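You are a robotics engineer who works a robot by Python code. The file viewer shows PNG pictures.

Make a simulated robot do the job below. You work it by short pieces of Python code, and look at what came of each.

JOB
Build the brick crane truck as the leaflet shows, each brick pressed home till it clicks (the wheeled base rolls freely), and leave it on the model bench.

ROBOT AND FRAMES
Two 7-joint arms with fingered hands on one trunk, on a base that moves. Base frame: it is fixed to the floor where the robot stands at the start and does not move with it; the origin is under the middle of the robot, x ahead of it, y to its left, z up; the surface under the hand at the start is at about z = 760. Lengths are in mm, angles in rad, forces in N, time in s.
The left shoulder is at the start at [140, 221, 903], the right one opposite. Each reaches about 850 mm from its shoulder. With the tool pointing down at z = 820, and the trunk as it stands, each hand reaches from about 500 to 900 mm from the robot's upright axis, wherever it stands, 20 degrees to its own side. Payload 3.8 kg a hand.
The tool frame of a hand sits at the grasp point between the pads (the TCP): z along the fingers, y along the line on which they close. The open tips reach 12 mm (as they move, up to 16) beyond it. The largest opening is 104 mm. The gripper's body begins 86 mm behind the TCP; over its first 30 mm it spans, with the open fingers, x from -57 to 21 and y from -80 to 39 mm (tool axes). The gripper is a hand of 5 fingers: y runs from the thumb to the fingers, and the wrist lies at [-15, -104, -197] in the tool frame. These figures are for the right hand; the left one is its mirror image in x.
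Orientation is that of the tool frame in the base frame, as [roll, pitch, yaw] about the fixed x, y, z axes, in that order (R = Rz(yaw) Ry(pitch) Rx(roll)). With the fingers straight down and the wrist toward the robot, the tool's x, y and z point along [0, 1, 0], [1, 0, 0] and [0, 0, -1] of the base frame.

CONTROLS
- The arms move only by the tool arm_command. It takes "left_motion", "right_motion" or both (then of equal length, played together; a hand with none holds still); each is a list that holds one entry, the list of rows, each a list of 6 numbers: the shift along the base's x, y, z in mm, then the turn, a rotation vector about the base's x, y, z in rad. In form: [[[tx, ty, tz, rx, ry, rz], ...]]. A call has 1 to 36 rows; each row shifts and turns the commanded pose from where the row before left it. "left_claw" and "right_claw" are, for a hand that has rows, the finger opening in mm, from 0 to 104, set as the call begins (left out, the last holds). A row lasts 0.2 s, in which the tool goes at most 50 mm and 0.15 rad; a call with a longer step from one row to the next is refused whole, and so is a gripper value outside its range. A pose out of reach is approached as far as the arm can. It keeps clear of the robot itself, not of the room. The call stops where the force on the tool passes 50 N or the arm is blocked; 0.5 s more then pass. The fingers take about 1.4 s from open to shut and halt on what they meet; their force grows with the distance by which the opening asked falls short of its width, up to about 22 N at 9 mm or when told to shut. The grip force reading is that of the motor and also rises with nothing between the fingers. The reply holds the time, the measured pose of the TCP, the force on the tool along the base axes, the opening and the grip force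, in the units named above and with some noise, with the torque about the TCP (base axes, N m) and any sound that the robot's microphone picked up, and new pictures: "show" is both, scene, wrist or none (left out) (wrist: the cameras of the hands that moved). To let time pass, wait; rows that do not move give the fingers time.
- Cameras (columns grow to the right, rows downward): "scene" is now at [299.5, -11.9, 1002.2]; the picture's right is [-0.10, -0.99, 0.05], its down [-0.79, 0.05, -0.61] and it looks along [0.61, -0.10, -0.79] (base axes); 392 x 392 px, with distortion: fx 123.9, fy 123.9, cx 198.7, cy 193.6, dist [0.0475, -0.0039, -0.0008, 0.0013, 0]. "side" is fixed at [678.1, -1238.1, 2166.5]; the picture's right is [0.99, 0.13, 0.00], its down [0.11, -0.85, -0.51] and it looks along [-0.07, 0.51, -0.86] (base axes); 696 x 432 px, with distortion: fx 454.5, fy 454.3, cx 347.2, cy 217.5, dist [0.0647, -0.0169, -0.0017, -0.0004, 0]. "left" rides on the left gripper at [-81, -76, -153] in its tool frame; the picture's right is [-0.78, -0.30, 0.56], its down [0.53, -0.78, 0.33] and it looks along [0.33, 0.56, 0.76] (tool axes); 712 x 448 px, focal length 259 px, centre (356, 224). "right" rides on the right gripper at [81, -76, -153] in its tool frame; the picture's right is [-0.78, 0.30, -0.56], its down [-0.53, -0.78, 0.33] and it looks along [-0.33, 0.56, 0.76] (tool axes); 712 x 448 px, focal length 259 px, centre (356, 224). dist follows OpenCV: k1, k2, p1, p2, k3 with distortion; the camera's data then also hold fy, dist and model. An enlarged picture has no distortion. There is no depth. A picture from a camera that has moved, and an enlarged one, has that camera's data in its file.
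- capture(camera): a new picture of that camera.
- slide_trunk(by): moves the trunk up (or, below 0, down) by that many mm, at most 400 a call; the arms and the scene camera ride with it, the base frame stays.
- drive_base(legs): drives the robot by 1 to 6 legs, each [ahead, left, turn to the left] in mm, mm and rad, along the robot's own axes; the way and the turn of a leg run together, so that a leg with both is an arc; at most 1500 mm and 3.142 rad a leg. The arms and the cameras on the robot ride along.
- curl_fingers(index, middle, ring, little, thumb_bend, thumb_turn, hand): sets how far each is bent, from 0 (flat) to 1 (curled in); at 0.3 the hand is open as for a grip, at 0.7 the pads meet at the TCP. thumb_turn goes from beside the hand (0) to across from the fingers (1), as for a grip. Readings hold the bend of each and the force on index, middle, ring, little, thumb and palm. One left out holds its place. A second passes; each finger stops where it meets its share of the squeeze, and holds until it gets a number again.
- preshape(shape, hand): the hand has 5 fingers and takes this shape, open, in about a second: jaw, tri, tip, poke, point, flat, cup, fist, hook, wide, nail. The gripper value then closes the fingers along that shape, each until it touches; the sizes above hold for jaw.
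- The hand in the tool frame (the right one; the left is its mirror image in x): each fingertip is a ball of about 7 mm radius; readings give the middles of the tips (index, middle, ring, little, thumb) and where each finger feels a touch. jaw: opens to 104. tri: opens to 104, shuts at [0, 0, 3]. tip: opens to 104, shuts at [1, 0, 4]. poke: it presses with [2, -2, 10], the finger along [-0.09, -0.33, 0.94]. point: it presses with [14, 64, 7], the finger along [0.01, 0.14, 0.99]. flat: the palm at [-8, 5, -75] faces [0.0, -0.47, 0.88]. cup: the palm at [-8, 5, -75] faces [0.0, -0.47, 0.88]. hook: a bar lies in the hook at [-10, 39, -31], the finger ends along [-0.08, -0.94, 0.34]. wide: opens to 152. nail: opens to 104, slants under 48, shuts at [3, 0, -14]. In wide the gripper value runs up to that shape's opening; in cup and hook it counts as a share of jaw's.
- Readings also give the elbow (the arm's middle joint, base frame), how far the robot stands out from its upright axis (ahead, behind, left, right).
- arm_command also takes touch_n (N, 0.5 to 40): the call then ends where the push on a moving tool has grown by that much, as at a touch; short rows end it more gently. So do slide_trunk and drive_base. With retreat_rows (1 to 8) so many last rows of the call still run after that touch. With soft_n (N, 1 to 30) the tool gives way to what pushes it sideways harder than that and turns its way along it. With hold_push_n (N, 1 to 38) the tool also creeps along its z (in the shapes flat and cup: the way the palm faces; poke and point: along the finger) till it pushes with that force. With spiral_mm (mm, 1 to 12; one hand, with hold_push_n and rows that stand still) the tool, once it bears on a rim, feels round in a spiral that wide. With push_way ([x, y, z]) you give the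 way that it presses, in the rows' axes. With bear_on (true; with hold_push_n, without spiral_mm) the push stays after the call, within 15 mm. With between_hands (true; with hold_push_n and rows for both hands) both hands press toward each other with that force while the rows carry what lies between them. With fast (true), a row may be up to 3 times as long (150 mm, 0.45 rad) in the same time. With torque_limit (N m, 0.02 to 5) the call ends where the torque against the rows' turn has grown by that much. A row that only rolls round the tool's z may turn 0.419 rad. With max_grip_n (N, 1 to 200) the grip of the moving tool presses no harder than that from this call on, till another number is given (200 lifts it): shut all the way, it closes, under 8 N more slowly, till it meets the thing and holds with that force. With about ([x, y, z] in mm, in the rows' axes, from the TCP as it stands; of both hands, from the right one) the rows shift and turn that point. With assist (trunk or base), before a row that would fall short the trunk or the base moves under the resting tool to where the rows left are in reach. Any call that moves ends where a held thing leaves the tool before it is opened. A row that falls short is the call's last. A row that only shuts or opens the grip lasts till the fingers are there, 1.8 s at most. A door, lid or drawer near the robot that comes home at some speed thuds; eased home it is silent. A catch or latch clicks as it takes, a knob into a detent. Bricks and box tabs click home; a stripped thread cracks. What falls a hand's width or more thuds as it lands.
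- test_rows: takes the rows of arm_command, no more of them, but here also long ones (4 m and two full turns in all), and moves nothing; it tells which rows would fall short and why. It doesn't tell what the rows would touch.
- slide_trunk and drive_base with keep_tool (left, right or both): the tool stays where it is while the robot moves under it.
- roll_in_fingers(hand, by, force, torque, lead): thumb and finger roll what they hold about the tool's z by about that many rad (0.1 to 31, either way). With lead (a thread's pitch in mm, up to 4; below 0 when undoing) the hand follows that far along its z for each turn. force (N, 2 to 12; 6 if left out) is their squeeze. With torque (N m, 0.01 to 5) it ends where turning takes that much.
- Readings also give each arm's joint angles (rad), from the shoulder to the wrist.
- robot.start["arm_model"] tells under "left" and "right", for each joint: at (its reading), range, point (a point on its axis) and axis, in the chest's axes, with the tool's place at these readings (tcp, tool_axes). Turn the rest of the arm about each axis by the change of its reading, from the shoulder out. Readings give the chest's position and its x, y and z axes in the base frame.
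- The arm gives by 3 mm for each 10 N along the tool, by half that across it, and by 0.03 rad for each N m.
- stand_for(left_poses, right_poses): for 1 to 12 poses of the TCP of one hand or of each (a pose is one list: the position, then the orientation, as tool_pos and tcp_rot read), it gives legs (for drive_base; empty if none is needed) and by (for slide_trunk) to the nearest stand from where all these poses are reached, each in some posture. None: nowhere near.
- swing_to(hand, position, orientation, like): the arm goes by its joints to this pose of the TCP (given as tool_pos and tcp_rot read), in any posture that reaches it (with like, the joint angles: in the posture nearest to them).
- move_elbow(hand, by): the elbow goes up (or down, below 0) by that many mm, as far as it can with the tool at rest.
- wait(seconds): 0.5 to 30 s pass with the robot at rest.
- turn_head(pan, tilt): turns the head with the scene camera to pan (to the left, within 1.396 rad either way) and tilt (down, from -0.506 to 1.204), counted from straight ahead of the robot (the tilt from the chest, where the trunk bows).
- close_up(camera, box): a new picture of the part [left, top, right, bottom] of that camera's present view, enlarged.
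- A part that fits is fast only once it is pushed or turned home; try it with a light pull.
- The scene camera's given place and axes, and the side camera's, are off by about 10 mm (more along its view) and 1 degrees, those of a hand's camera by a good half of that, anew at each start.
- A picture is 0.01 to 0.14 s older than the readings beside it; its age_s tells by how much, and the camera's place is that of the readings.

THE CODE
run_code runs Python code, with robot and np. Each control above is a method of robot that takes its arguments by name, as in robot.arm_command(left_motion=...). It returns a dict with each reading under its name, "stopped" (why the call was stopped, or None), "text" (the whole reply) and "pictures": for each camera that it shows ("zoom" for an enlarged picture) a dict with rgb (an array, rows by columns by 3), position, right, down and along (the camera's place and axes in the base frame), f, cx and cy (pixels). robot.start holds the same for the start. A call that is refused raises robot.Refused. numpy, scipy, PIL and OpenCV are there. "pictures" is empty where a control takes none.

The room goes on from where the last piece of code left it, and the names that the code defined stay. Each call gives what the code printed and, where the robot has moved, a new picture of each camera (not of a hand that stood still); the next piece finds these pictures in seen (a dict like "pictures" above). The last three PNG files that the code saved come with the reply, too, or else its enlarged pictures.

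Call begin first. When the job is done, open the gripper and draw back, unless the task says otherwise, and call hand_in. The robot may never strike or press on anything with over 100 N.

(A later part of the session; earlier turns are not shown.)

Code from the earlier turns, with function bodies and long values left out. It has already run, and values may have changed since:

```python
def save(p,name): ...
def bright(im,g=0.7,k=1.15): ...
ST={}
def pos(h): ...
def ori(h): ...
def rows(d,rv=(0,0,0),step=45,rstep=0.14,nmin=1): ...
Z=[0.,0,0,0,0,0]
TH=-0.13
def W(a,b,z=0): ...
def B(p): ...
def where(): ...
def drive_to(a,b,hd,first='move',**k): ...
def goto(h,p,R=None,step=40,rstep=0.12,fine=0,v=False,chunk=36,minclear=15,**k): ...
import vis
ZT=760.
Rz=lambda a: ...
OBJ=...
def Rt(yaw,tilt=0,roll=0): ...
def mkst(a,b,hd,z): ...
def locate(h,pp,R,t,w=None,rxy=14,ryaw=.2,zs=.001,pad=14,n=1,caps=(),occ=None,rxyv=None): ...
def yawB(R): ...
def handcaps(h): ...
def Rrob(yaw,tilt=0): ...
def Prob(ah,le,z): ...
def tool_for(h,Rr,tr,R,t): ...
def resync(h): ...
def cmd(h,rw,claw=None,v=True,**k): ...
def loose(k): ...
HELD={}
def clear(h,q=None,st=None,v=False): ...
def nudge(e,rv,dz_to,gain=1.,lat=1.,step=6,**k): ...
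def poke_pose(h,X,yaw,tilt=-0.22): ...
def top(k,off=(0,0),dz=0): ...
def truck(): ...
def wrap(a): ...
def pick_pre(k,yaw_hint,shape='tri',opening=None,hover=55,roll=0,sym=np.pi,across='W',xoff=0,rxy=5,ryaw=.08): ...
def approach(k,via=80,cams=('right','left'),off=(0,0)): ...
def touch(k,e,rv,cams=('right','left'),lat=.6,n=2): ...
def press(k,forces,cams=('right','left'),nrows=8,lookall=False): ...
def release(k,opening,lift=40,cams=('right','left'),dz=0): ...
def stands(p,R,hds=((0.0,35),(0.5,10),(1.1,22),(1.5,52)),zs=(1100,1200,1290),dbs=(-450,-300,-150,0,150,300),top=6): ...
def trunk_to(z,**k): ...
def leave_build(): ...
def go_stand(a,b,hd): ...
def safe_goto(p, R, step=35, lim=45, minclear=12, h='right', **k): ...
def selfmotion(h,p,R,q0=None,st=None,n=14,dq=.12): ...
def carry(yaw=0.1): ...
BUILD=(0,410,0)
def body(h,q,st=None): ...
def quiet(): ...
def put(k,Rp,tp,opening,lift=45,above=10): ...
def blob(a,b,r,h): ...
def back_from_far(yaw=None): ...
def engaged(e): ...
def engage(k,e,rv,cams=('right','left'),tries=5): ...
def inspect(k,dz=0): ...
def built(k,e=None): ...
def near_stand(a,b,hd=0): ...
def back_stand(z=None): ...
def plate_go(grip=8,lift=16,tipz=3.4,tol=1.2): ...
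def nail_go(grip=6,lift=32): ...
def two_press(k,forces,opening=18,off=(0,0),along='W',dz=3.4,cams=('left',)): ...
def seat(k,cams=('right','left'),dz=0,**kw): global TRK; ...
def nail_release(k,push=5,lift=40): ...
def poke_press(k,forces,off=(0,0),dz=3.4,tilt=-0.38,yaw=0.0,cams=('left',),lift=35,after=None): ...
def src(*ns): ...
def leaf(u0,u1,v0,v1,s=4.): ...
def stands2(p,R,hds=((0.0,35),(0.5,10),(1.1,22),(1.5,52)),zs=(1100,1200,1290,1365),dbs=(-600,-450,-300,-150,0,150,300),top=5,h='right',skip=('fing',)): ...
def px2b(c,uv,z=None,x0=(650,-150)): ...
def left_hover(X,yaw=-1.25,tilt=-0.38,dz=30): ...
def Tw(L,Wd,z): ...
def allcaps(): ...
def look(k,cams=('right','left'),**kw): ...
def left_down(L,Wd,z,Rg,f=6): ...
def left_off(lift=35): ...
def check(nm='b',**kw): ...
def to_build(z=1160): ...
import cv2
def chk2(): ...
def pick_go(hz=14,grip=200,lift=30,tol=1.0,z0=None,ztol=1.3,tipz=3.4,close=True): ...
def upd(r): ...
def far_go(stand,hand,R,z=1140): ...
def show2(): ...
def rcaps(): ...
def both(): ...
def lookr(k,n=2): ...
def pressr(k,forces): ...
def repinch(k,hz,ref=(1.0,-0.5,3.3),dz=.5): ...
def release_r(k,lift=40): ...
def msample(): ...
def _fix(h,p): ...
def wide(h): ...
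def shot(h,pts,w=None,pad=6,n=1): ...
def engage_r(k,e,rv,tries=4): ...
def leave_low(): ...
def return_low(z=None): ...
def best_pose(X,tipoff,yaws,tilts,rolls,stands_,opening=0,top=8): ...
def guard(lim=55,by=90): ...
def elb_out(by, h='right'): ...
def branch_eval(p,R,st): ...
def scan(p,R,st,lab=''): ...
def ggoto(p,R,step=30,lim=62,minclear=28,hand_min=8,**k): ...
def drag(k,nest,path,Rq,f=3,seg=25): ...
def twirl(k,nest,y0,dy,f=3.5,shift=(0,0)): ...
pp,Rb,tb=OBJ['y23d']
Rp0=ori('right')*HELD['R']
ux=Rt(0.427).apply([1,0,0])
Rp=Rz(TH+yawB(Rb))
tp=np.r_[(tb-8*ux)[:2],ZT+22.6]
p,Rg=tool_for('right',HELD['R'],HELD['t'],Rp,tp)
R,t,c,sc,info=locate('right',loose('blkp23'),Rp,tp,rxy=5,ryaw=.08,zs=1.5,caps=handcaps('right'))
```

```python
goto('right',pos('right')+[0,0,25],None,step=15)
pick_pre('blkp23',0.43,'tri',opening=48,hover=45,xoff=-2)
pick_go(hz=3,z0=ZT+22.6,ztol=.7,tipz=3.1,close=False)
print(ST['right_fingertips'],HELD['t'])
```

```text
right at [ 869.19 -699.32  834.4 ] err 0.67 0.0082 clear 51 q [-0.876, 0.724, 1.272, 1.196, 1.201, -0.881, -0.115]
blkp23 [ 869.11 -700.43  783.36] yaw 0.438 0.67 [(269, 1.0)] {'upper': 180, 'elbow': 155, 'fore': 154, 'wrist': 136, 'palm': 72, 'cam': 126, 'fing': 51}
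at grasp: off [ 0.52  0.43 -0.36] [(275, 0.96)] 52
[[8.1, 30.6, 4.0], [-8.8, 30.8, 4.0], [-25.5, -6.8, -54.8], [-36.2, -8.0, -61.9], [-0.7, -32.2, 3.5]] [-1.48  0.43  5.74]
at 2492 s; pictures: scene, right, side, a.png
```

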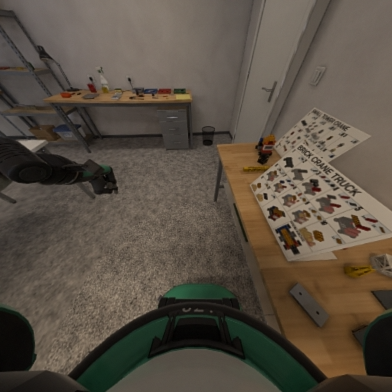

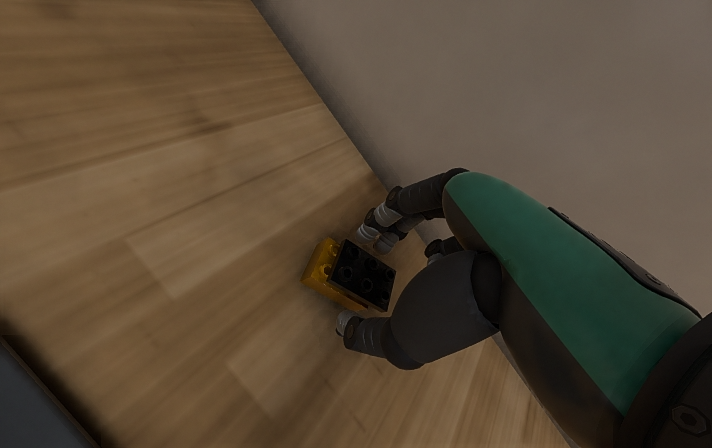

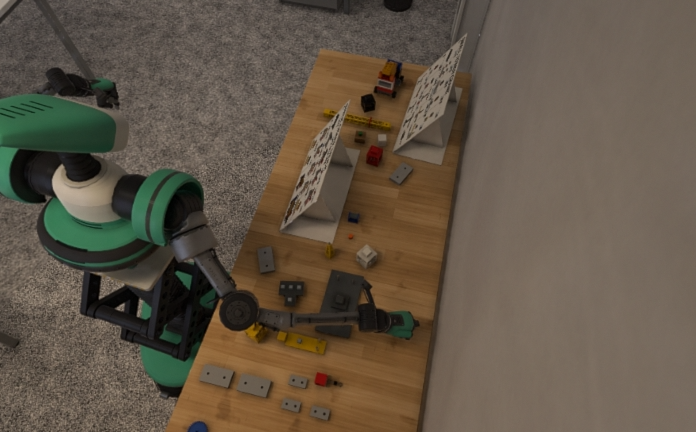

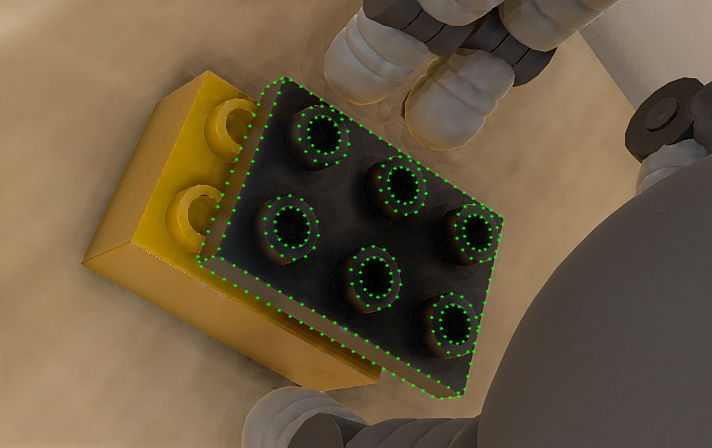

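```python
r=cmd('right',[Z],claw=0,max_grip_n=14,v=False);r=cmd('right',[Z]*4)
r=cmd('right',rows([0,0,14],step=5)+[Z]*2)
chk2()
r=cmd('right',rows([0,0,16],step=8)+[Z]*6,v=False)
chk2()
c=shot('right',Rb.apply(vis.corners(loose('y23d')))+tb,pad=20);save(vis.draw(c,[OBJ['y23d']],g=.5),'a.png')
```

```text
right t 2494.2 B [ 867.22 -699.68  789.3 ] F [-0.1, -0.6, -0.3] M [-0.04, -0.03, 0.01] open 27.1 ff [6.0, 6.8, 0.1, 0.1, 13.0, 0.0] stop: 
right t 2495.3 B [ 867.9  -698.69  804.9 ] F [-0.6, -0.1, 0.7] M [0.0, 0.01, 0.02] open 27.1 ff [6.0, 7.1, 0.0, 0.0, 13.1, 0.1] stop: 
inhand sc 0.61 [(218, 0.96)] t_rel [-1.36 -2.56  5.6 ] tilt(world) [ 0.01 -0.02] yaw -1.105 sd [0.46 0.28 0.62 0.01 0.01 0.01]
   rel rot [ 3.11 -0.02 -0.  ] [9.4, 18.8, 3.8] [0.1, -23.4, 3.1] 6.0 27.1
inhand sc 0.58 [(217, 0.98)] t_rel [-1.37 -2.23  5.72] tilt(world) [-0.    0.01] yaw -1.129 sd [0.47 0.28 0.63 0.01 0.01 0.01]
   rel rot [ 3.13  0.   -0.  ] [8.4, 19.3, 4.4] [0.3, -22.5, 2.4] 6.0 26.1
at 2497 s; pictures: scene, right, side, b.png, a.png
```

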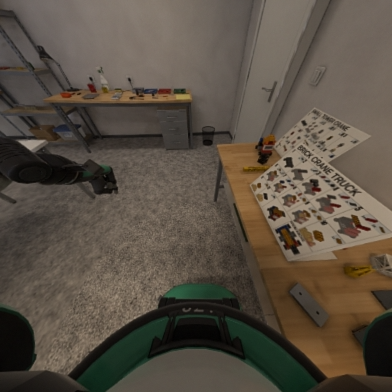

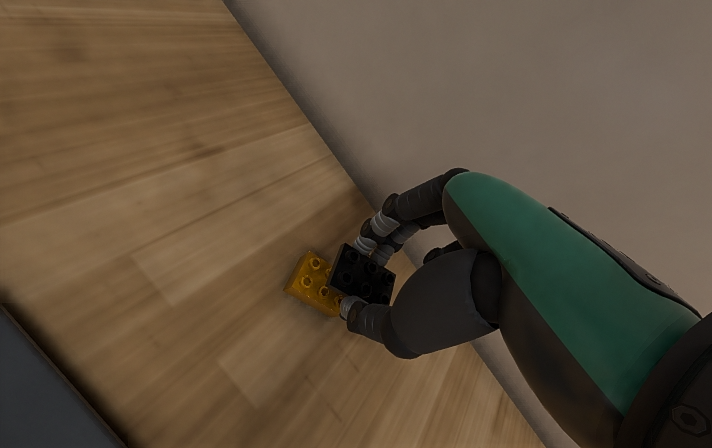

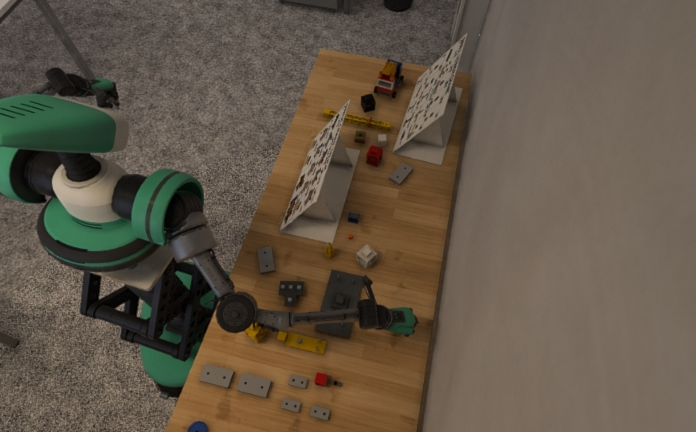

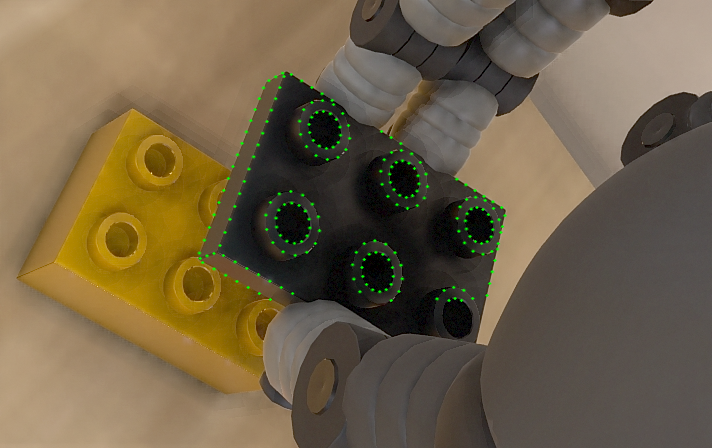

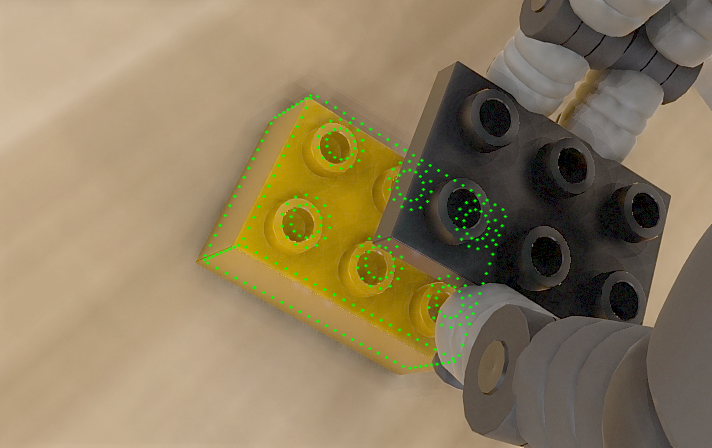

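```python
goto('right',W(850,-620,800),Rt(0.3),step=25)
upd(robot.wait(seconds=4));chk2()
goto('right',W(840,-650,800),Rt(0.55),step=25);goto('right',W(850,-620,815),Rt(0.4),step=25)
upd(robot.wait(seconds=4));chk2()
```

```text
inhand sc 0.58 [(207, 0.98)] t_rel [-2.39 -2.49  5.84] tilt(world) [0.01 0.01] yaw -1.249 sd [0.45 0.34 0.64 0.01 0.01 0.01]
   rel rot [ 3.13  0.01 -0.01] [8.4, 19.3, 4.4] [-0.3, -21.3, 2.3] 6.1 26.3
inhand sc 0.6 [(207, 0.97)] t_rel [-2.38 -2.61  5.96] tilt(world) [0.01 0.01] yaw -1.149 sd [0.49 0.3  0.65 0.01 0.01 0.01]
   rel rot [ 3.13  0.01 -0.01] [8.4, 19.3, 4.4] [-0.3, -21.3, 2.3] 6.1 26.3
at 2508 s; pictures: scene, right, side, b.png
```

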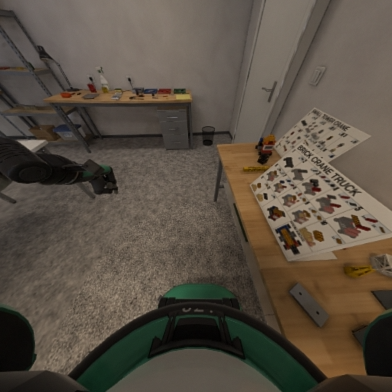

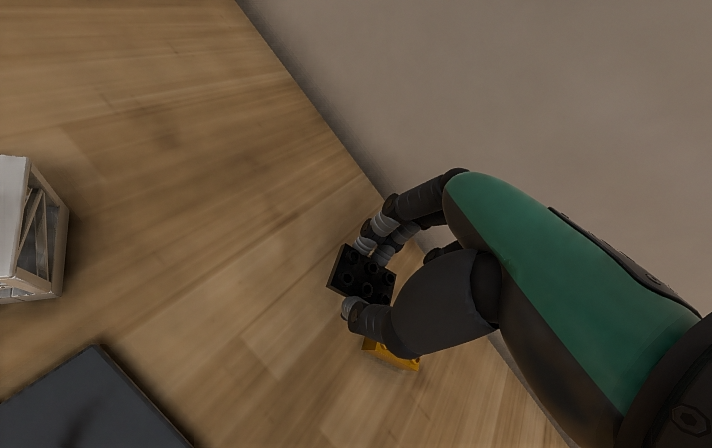

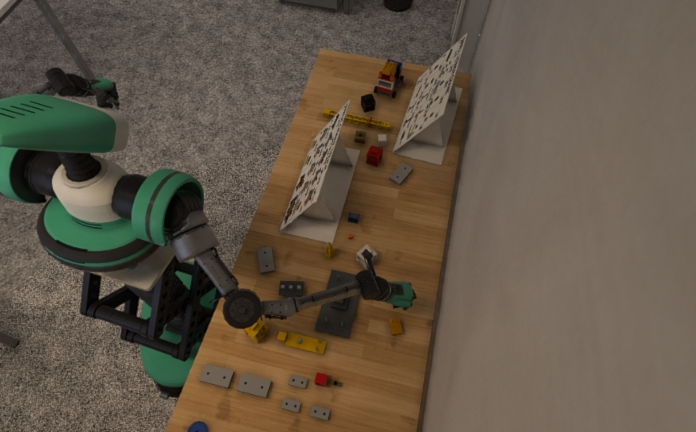

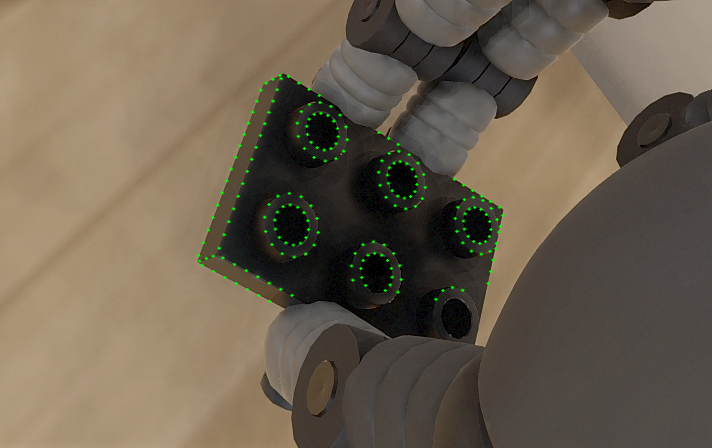

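```python
ggoto(W(840,-640,950),Rt(0.5),step=30)
back_from_far(0.7)
chk2();print(ST['right_joint angles'],B(ST['right_elbow']),where())
```

```text
at [ 839.17 -640.22  950.1 ] {'upper': 178, 'elbow': 153, 'fore': 182, 'wrist': 164, 'palm': 101, 'cam': 207, 'fing': 79} [-0.817, 0.73, 1.489, 1.504, 1.035, -1.234, 0.028] [ 468. -840. 1060.]
right at [ 840.04 -639.9   959.9 ] {'upper': 181, 'elbow': 156, 'fore': 183, 'wrist': 165, 'palm': 102, 'cam': 210, 'fing': 80} [-0.824, 0.738, 1.511, 1.511, 1.038, -1.258, 0.031]
trunk 1365.3 stop: None clear 719 80
right at [ 781.09 -610.19 1140.3 ] {'upper': 291, 'elbow': 266, 'fore': 226, 'wrist': 208, 'palm': 156, 'cam': 276, 'fing': 134} [-0.487, 0.649, 1.426, 1.721, 0.819, -1.534, -0.164]
drive -> [-148.82 -692.23    1.49] stop: None []
None [-0.187, 0.616, 1.436, 1.719, 0.602, -1.677, -0.328] [ 261.14 -750.88 1147.6 ] 157
right at [  60.42 -218.41 1145.6 ] err 1.32 0.0036 clear 327 q [0.449, 0.26, -0.206, 2.04, 0.269, -1.765, 0.243]
inhand sc 0.61 [(209, 0.96)] t_rel [-2.56 -2.82  5.78] tilt(world) [-0.    0.02] yaw 0.035 sd [0.46 0.36 0.66 0.01 0.01 0.01]
   rel rot [ 3.12  0.01 -0.02] [7.9, 18.6, 4.1] [-0.3, -22.0, 3.2] 6.3 25.8
[0.449, 0.26, -0.206, 2.04, 0.269, -1.765, 0.243] [ 155.22 -558.59 1121.2 ] [-148.52 -692.19    1.49]
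at 2527 s; pictures: scene, right, left, side, b.png
```

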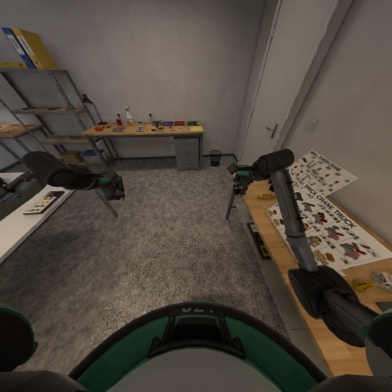

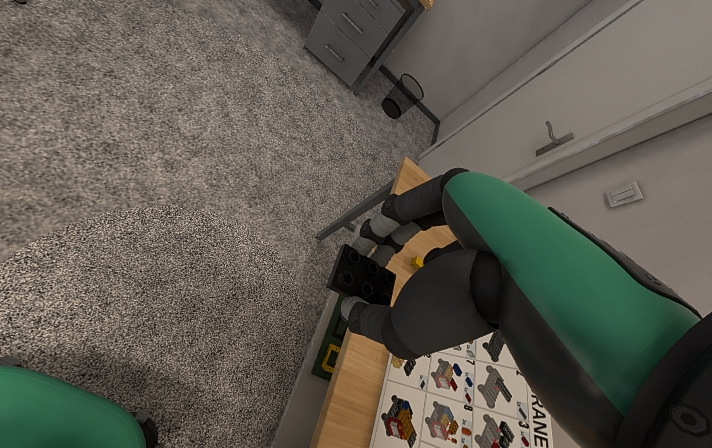

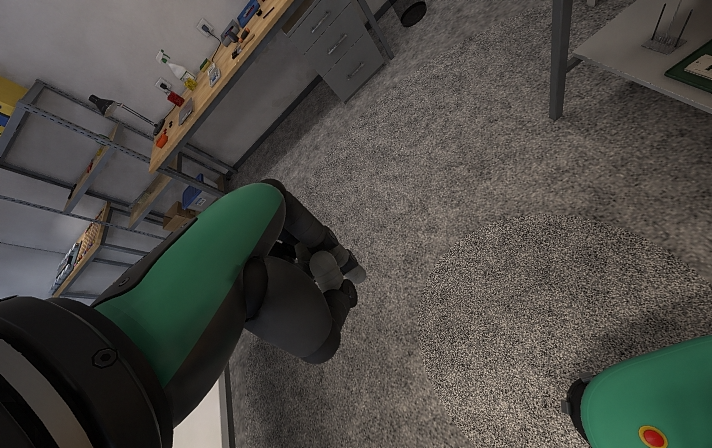

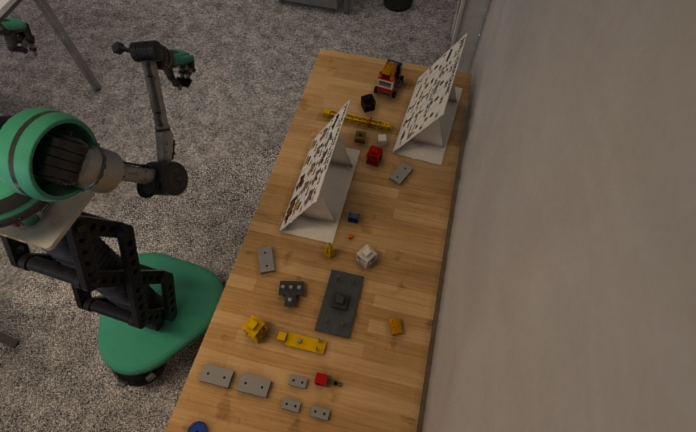

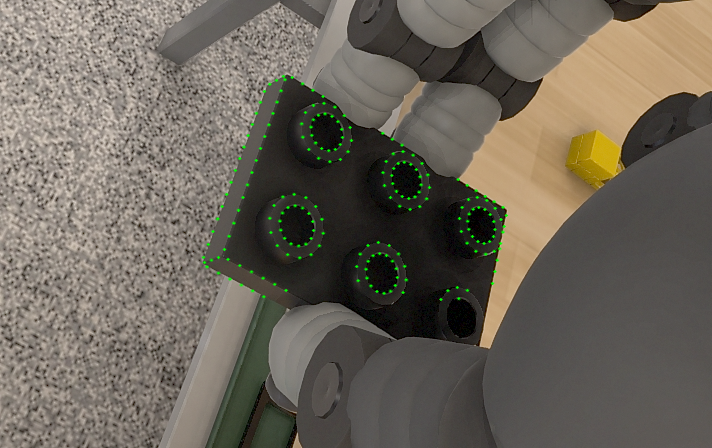

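```python
print(BUILD)
w=where();drive_to(-100,w[1],w[2]);drive_to(-100,w[1],0)
drive_to(-100,BUILD[1],0);drive_to(*BUILD);resync('left');resync('right')
trunk_to(1180)
chk2();print(B(pos('right')),ST['right_joint angles'],clear('right',v=True),clear('left'))
for a,b in ((480,300),(490,260),(500,400)):
    scan(W(a,b,ZT+3),Rt(0),mkst(BUILD[0],BUILD[1],0,1160),'%d %d'%(a,b))
```

```text
(0, 410, 0)
drive -> [-101.38 -689.46    1.5 ] stop: None []
drive -> [ -98.59 -693.83    0.01] stop: None []
drive -> [-98.97 419.91   0.01] stop: None []
drive -> [ -1.95 405.27  -0.  ] stop: None []
trunk 1176.4 stop: None clear 436 123
inhand sc 0.6 [(209, 0.96)] t_rel [-2.19 -2.88  5.73] tilt(world) [0.01 0.01] yaw -1.453 sd [0.37 0.41 0.63 0.01 0.01 0.01]
   rel rot [ 3.11  0.01 -0.01] [9.2, 18.2, 4.8] [0.3, -22.5, 3.3] 6.2 26.1
[484.36 231.64 961.4 ] [0.508, 0.302, -0.204, 2.171, 0.298, -1.827, 0.29] {'upper': 260, 'elbow': 235, 'fore': 172, 'wrist': 263, 'palm': 194, 'cam': 287, 'fing': 123} 436
480 300 d 394 [(-83, 875, 93), (63, 870, 90), (177, 930, 107), (230, 1012, 124), (238, 1097, 124), (197, 1190, 124)] {'wrist': 106, 'palm': 77, 'cam': 89}
490 260 d 395 [(-69, 871, 91), (76, 873, 84), (186, 940, 112), (232, 1020, 124), (238, 1095, 124), (204, 1181, 124)] {'wrist': 106, 'palm': 42, 'cam': 89}
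500 400 d 445 [(127, 1227, 124), (204, 1134, 124), (212, 1030, 124), (162, 939, 69), (58, 880, 80), (-76, 885, 89)] {'wrist': 106, 'palm': 153, 'cam': 89}
at 2545 s; pictures: scene, right, left, side, b.png
```

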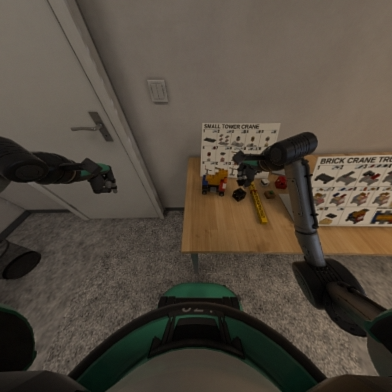

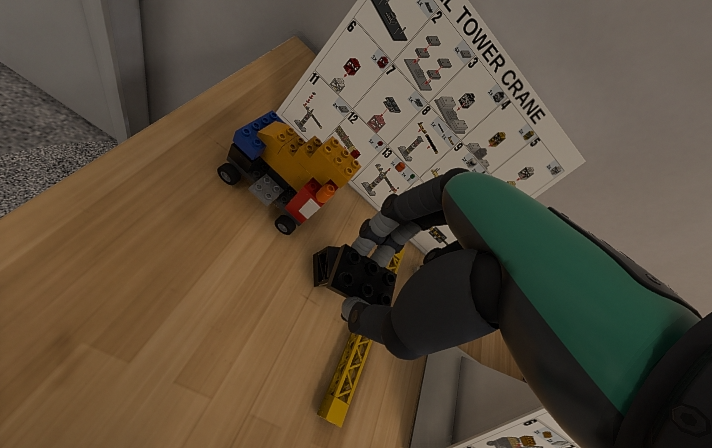

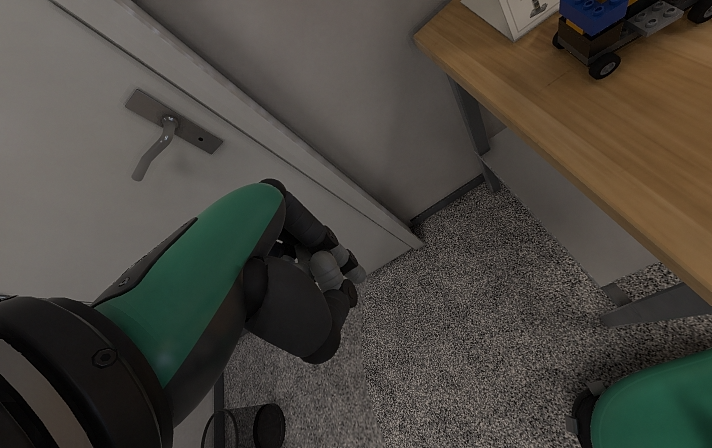

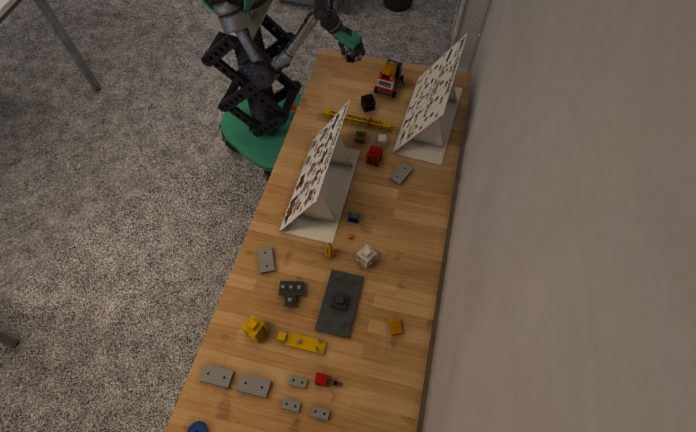

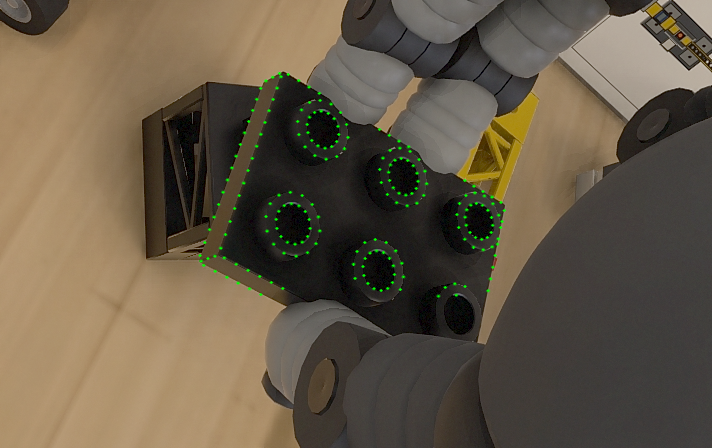

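```python
ggoto(W(480,320,900),Rt(0.05),step=25)
ggoto(W(480,320,800),Rt(0.05),step=25)
Rp=Rz(TH+0.05-np.pi/2);tp=W(480,320,ZT+5)
p,Rg=tool_for('right',HELD['R'],HELD['t'],Rp,tp)
goto('right',p+[0,0,9],Rt(0.05),step=12)
r=cmd('right',rows([0,0,-14],step=1.5),touch_n=1.5)
cmd('right',[[0,0,.8,0,0,0]],v=False)
cmd('right',[Z],claw=33,v=False);cmd('right',[Z],claw=46,v=False)
cmd('right',rows([0,0,55],step=9)+[Z]*2,v=False)
R,t,c,sc,info=locate('right',loose('blkp23'),Rp,W(480,320,ZT),rxy=8,ryaw=.15,zs=.7,caps=handcaps('right'));print(B(t),yawB(R),sc,info)
OBJ['blkp23']=(loose('blkp23'),R,t);save(vis.draw(c,[OBJ['blkp23']],g=.5),'a.png')
```

```text
at [479.49 319.05 899.8 ] {'upper': 279, 'elbow': 254, 'fore': 159, 'wrist': 243, 'palm': 170, 'cam': 227, 'fing': 127} [0.457, 0.218, -0.483, 2.094, 0.073, -1.71, 0.496] [160. 136. 909.]
at [479.33 321.05 801.  ] {'upper': 302, 'elbow': 277, 'fore': 114, 'wrist': 143, 'palm': 104, 'cam': 126, 'fing': 72} [0.295, 0.26, -0.524, 1.96, -0.002, -1.415, 0.541] [119. 124. 894.]
right t 2554.1 B [482.98 322.43 771.9 ] F [0.5, -0.7, 0.8] M [0.02, 0.01, 0.01] open 25.8 ff [6.3, 6.1, 0.0, 0.0, 13.3, 0.1] stop: stopped in row 8 (right hand): the force on the tool changed by as much as was asked; the commanded pose now lies on the row's line, as far along as the tool got
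[481.39 321.23 759.96] -1.4918051692794965 0.73 [(268, 0.99)]
at 2559 s; pictures: scene, right, side, a.png
```

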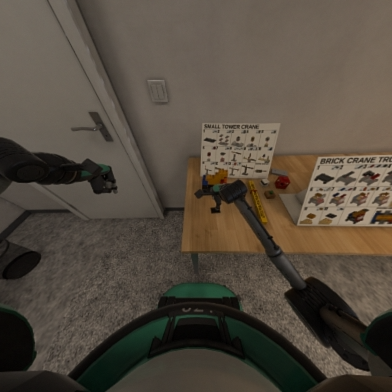

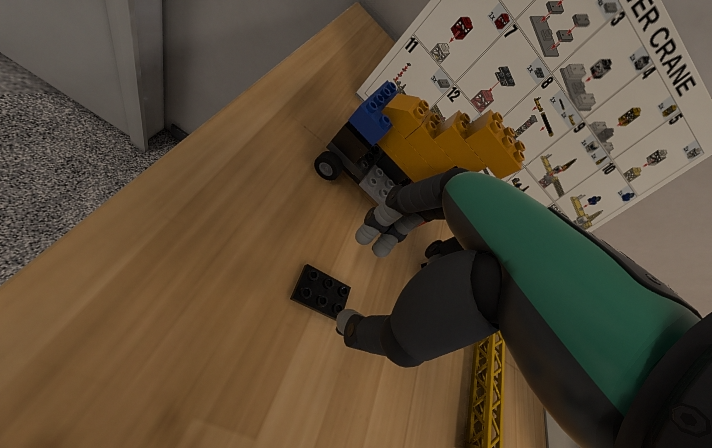

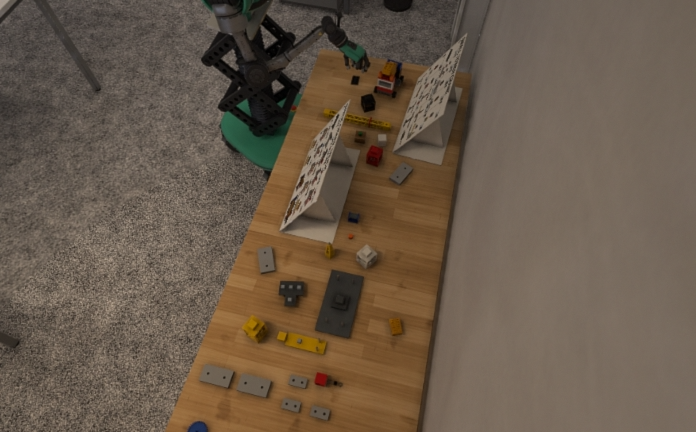

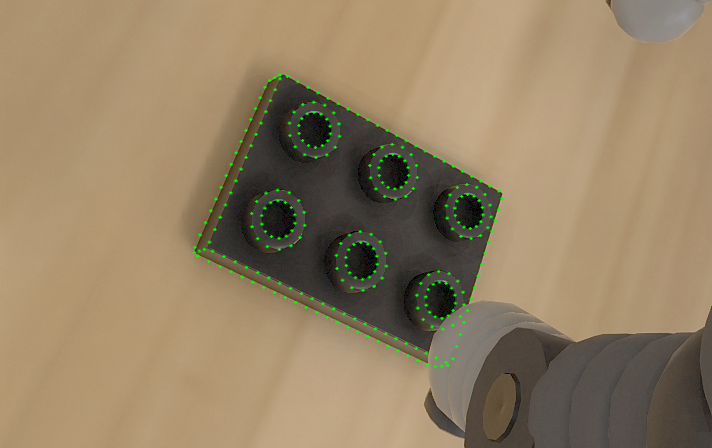

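```python
ggoto(W(470,320,960),None,step=30)
goto('right',Prob(490,-170,960),Rrob(0.1),chunk=4)
trunk_to(1365)
print('travel',B(pos('right')),ST['right_joint angles'],B(ST['right_elbow']),B(ST['left_elbow']))
drive_to(-220,410,0);drive_to(-220,-200,0);resync('right');resync('left')
print(B(pos('right')),clear('right',v=True))
w=wide('right');save(bright(w.rgb.astype(np.uint8)),'a.png')
```

```text
at [470.78 321.64 960.6 ] {'upper': 262, 'elbow': 237, 'fore': 175, 'wrist': 303, 'palm': 223, 'cam': 287, 'fing': 165} [0.595, 0.216, -0.485, 2.159, 0.148, -1.894, 0.52] [196. 137. 926.]
trunk 1367.0 stop: None clear 505 269
travel [ 487.93  233.62 1147.4 ] [0.485, 0.37, -0.283, 2.03, 0.365, -1.733, 0.342] [ 163.14   87.49 1137.7 ] [  65.74  881.86 1235.1 ]
drive -> [-218.08  412.21   -0.01] stop: None []
drive -> [-223.85 -203.94   -0.01] stop: None []
[ 265.7  -382.28 1148.5 ] {'upper': 538, 'elbow': 513, 'fore': 458, 'wrist': 440, 'palm': 326, 'cam': 426, 'fing': 270}
at 2572 s; pictures: scene, right, left, side, a.png
```

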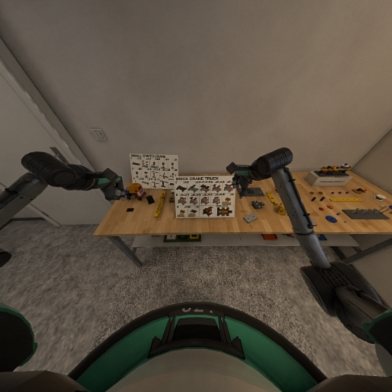

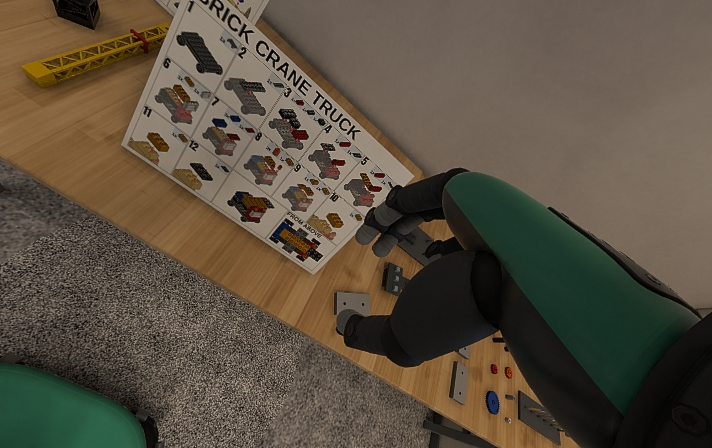

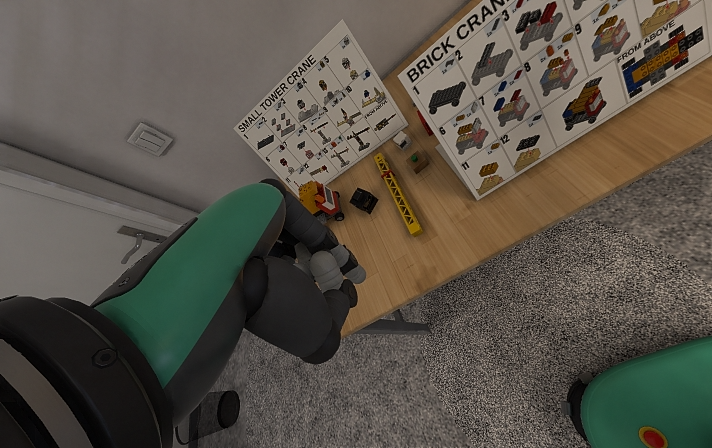

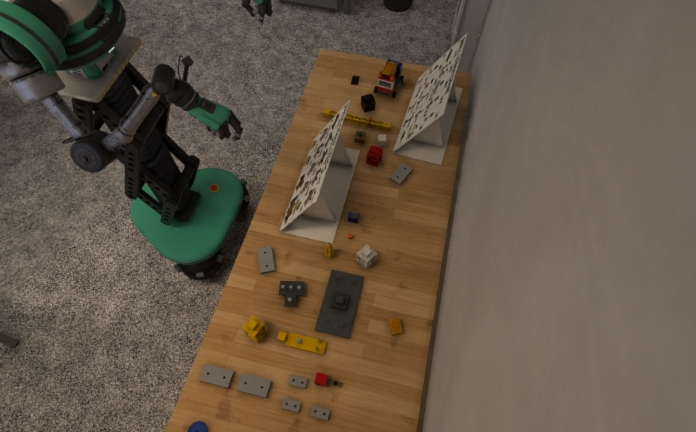

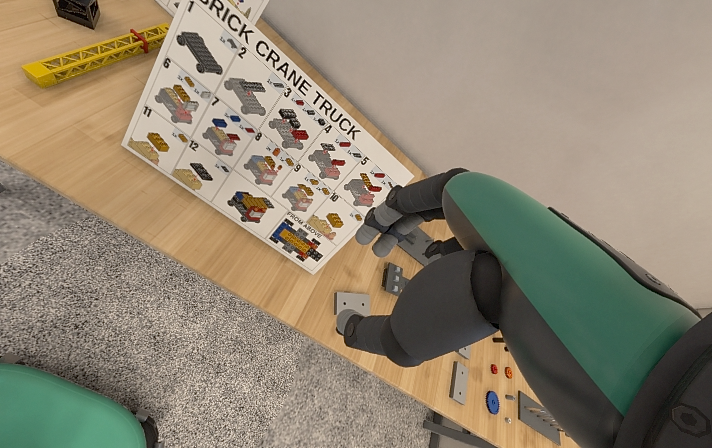

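```python
trunk_to(1160)
print(B(pos('right')),clear('right',v=True),clear('left'))
def leaf(u,v):  # u along -b from the left edge, v up the sheet from the bottom
    s=np.array([155.,265.]);s/=np.linalg.norm(s)
    return W(400,-42,760)+np.multiply.outer(u,W(0,-1,0)-W(0,0,0))+np.multiply.outer(v,(W(s[0],0,s[1])-W(0,0,0)))
def leafview(h,u0,u1,v0,v1,sc=4):
    U,V=np.meshgrid(np.arange(u0,u1,1/sc),np.arange(v1,v0,-1/sc));P=leaf(U,V).reshape(-1,3)
    c=shot(h,leaf(np.array([u0,u1,u0,u1]),np.array([v0,v0,v1,v1])),pad=3,n=2)
    q=c.proj(P).reshape(U.shape+(2,)).astype(np.float32)
    return bright(cv2.remap(c.rgb.astype(np.uint8),q[...,0],q[...,1],cv2.INTER_CUBIC))
save(leafview('right',-10,185,-5,105,5),'a.png');save(leafview('right',165,300,-5,105,6),'b.png');save(leafview('right',290,430,-5,190,5),'c.png')
```

```text
trunk 1158.6 stop: None clear 273 171
[ 265.19 -378.42  942.8 ] {'upper': 420, 'elbow': 395, 'fore': 352, 'wrist': 334, 'palm': 225, 'cam': 323, 'fing': 171} 273
at 2575 s; pictures: scene, right, left, side, a.png, b.png, c.png
```

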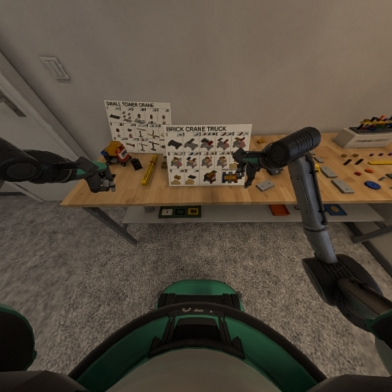

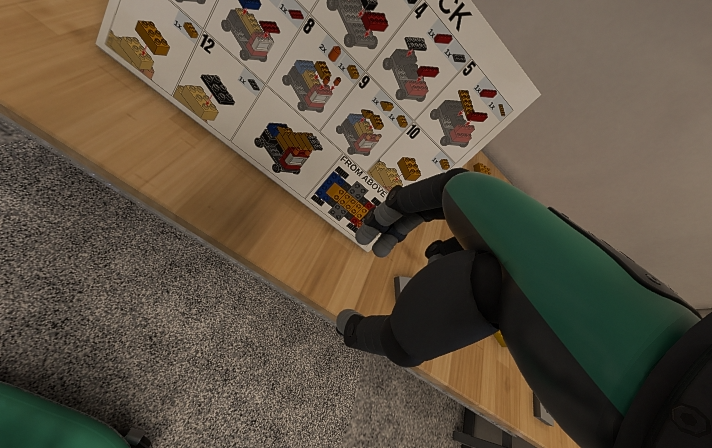

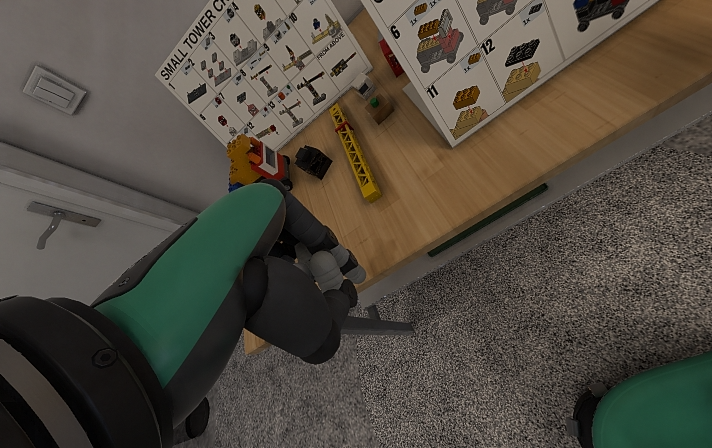

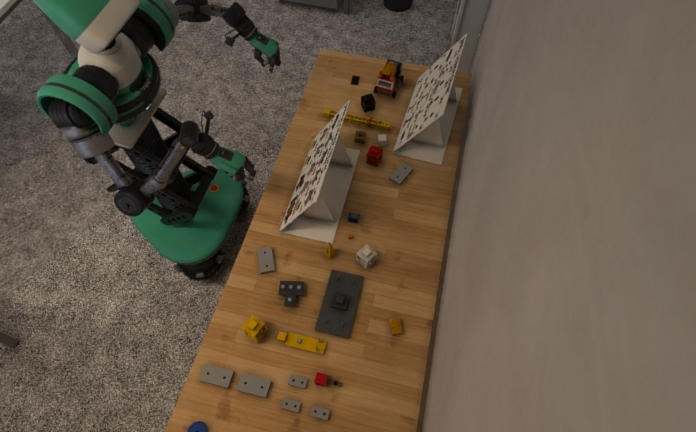

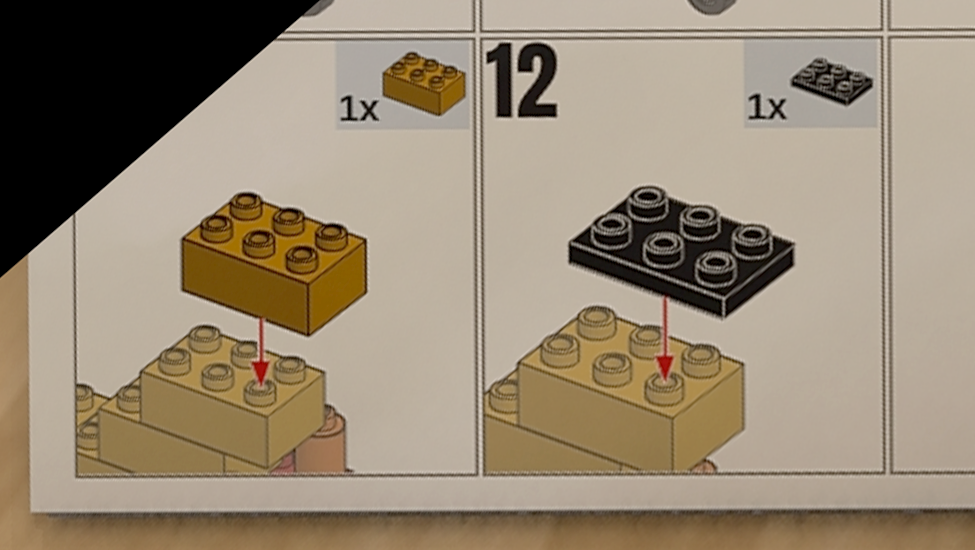

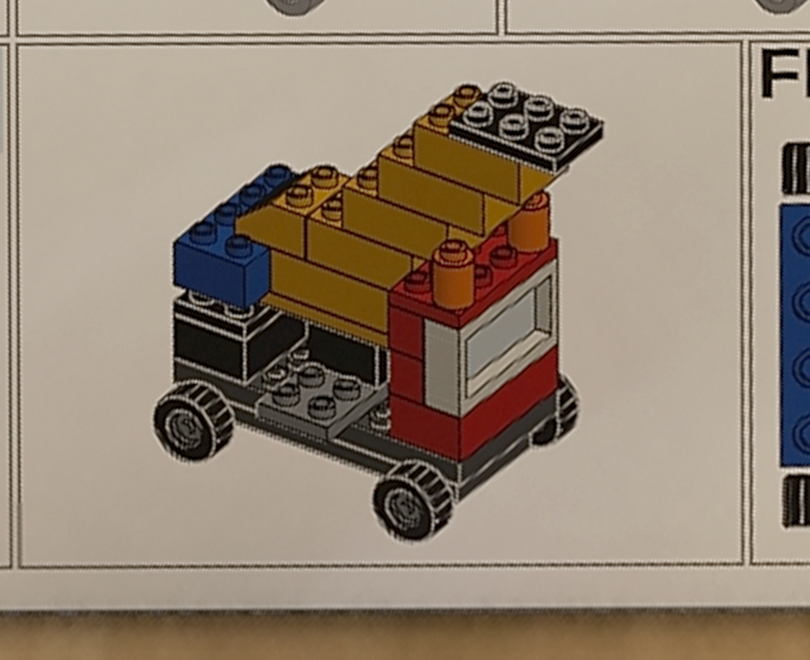

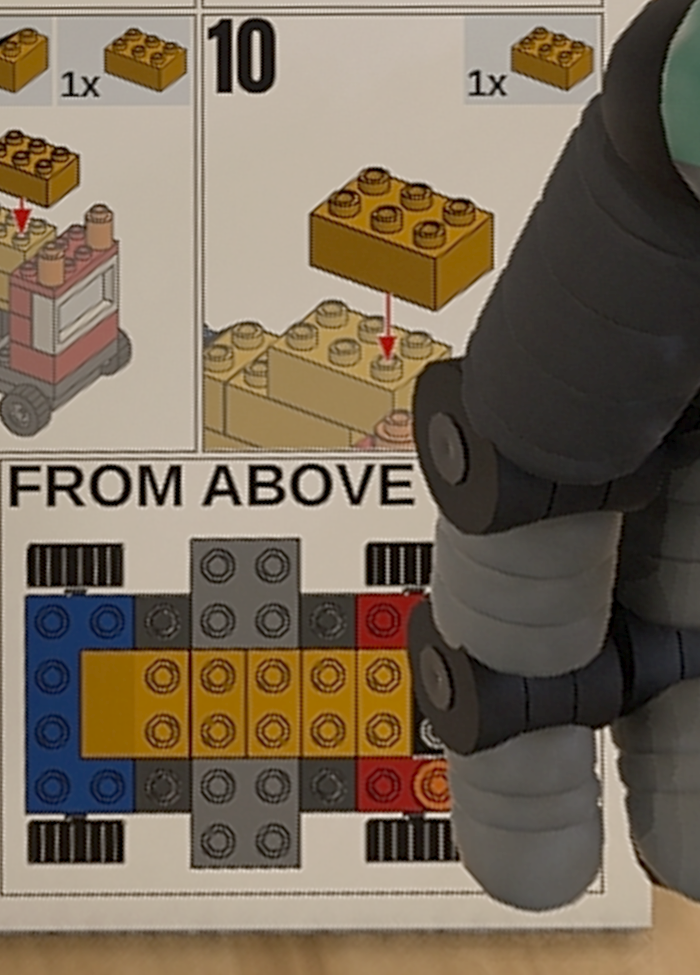

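```python
trunk_to(1365)
drive_to(-180,-690,0);drive_to(-180,-690,1.5);resync('right');resync('left')
goto('right',W(380,-380,1160),Rt(1.15),step=35,chunk=3,v=True)
goto('right',W(590,-660,1160),Rt(0.5),step=35,chunk=3,v=True)
drive_to(43,-690,1.5);resync('right');resync('left')
print(B(pos('right')),clear('right',v=True),ST['right_joint angles'],B(ST['right_elbow']))
elb_out(90)
trunk_to(1188)
print(B(pos('right')),clear('right',v=True),ST['right_joint angles'],B(ST['right_elbow']))
```

```text
trunk 1367.2 stop: None clear 364 269
drive -> [-177.25 -691.51   -0.01] stop: None []
drive -> [-177.48 -690.53    1.51] stop: None []
right at [ 380.09 -382.46 1159.7 ] err 2.47 0.0059 clear 186 q [-0.07, 0.632, 0.826, 2.035, 0.709, -1.703, -0.021]
right at [ 588.72 -659.14 1159.1 ] err 1.79 0.0087 clear 207 q [-0.283, 0.674, 1.562, 1.642, 0.553, -1.651, -0.225]
drive -> [  36.84 -689.85    1.5 ] stop: None []
[ 806.52 -669.7  1158.6 ] {'upper': 284, 'elbow': 259, 'fore': 215, 'wrist': 197, 'palm': 133, 'cam': 244, 'fing': 112} [-0.283, 0.674, 1.562, 1.642, 0.555, -1.651, -0.225] [ 457.45 -769.79 1166.  ]
None [-0.967, 0.682, 1.545, 1.642, 1.031, -1.309, 0.108] [ 450.42 -881.85 1248.2 ] 110
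trunk 1185.4 stop: None clear 639 111
[ 807.76 -669.94  980.2 ] {'upper': 137, 'elbow': 112, 'fore': 145, 'wrist': 196, 'palm': 133, 'cam': 214, 'fing': 111} [-0.602, 0.649, 1.627, 1.637, 0.876, -1.492, -0.073] [ 446.17 -821.59 1018.6 ]
at 2602 s; pictures: scene, right, left, side
```

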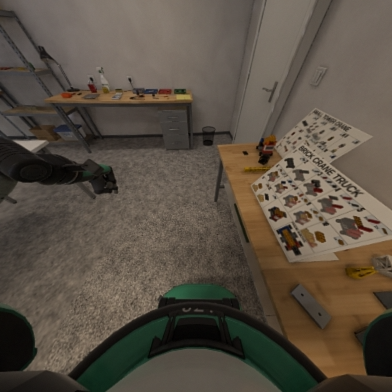

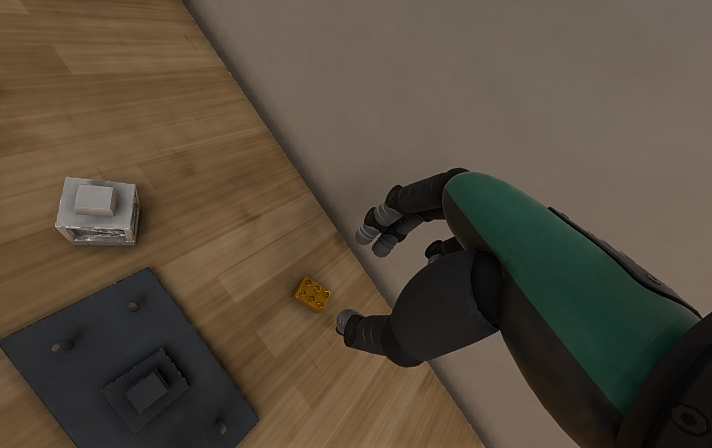

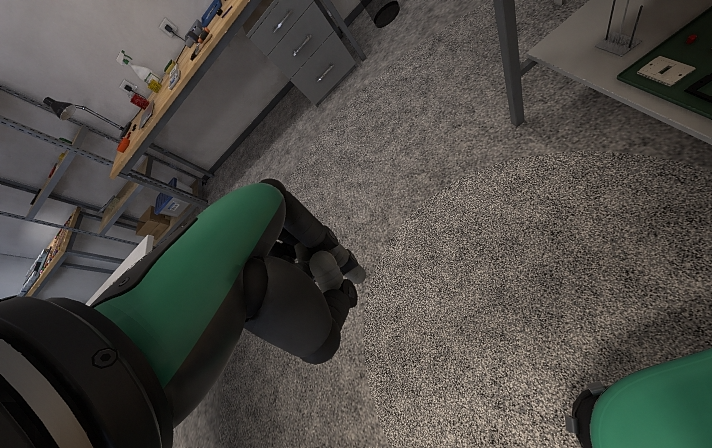

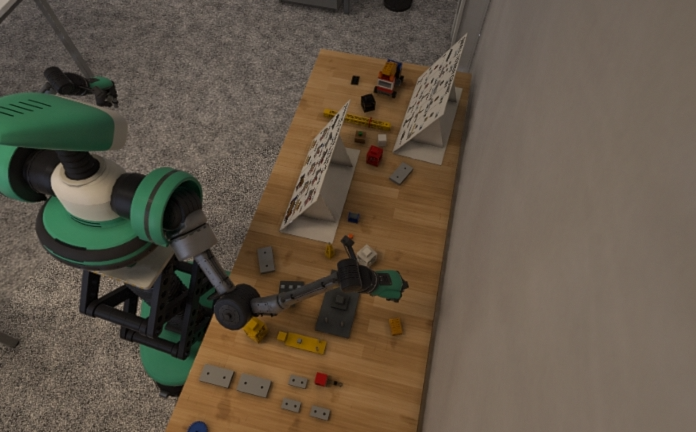

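```python
ggoto(W(862,-690,860),Rt(0.43),step=25)
pick_pre('y23d',0.43,'tri',hover=45,xoff=-8,rxy=7)
pick_go(hz=14)
chk2()
```

```text
at [ 862.54 -691.62  859.2 ] {'upper': 123, 'elbow': 98, 'fore': 131, 'wrist': 144, 'palm': 78, 'cam': 151, 'fing': 57} [-0.494, 0.66, 1.47, 1.262, 0.827, -1.166, -0.232] [ 450. -796. 1003.]
right at [ 866.59 -693.31  824.2 ] err 2.32 0.0053 clear 55 q [-0.461, 0.649, 1.424, 1.187, 0.819, -1.087, -0.276]
y23d [ 862.98 -693.05  760.16] yaw 0.406 0.69 [(282, 0.94)] {'upper': 116, 'elbow': 91, 'fore': 124, 'wrist': 132, 'palm': 76, 'cam': 115, 'fing': 55}
at grasp: off [-0.67  0.21  0.13] [(263, 0.91)] 61
right t 2613.8 B [ 859.26 -685.09  778.6 ] F [-0.2, 0.0, -0.8] M [0.0, -0.01, 0.01] open 23.0 ff [10.5, 11.5, 0.0, 0.0, 22.0, 0.1] stop: 
inhand sc 0.62 [(200, 0.93)] t_rel [-8.55 -2.5  17.74] tilt(world) [0.01 0.01] yaw -1.201 sd [0.49 0.29 0.59 0.01 0.01 0.01]
inhand sc 0.63 [(200, 0.92)] t_rel [-8.58 -2.49 17.77] tilt(world) [0.01 0.01] yaw -1.2 sd [0.48 0.29 0.58 0.01 0.01 0.01]
   rel rot [-3.11  0.01 -0.01] [8.2, 18.7, 4.2] [0.0, -21.4, 3.4] 10.5 23.0
at 2615 s; pictures: scene, right, side, a.png, b.png
```

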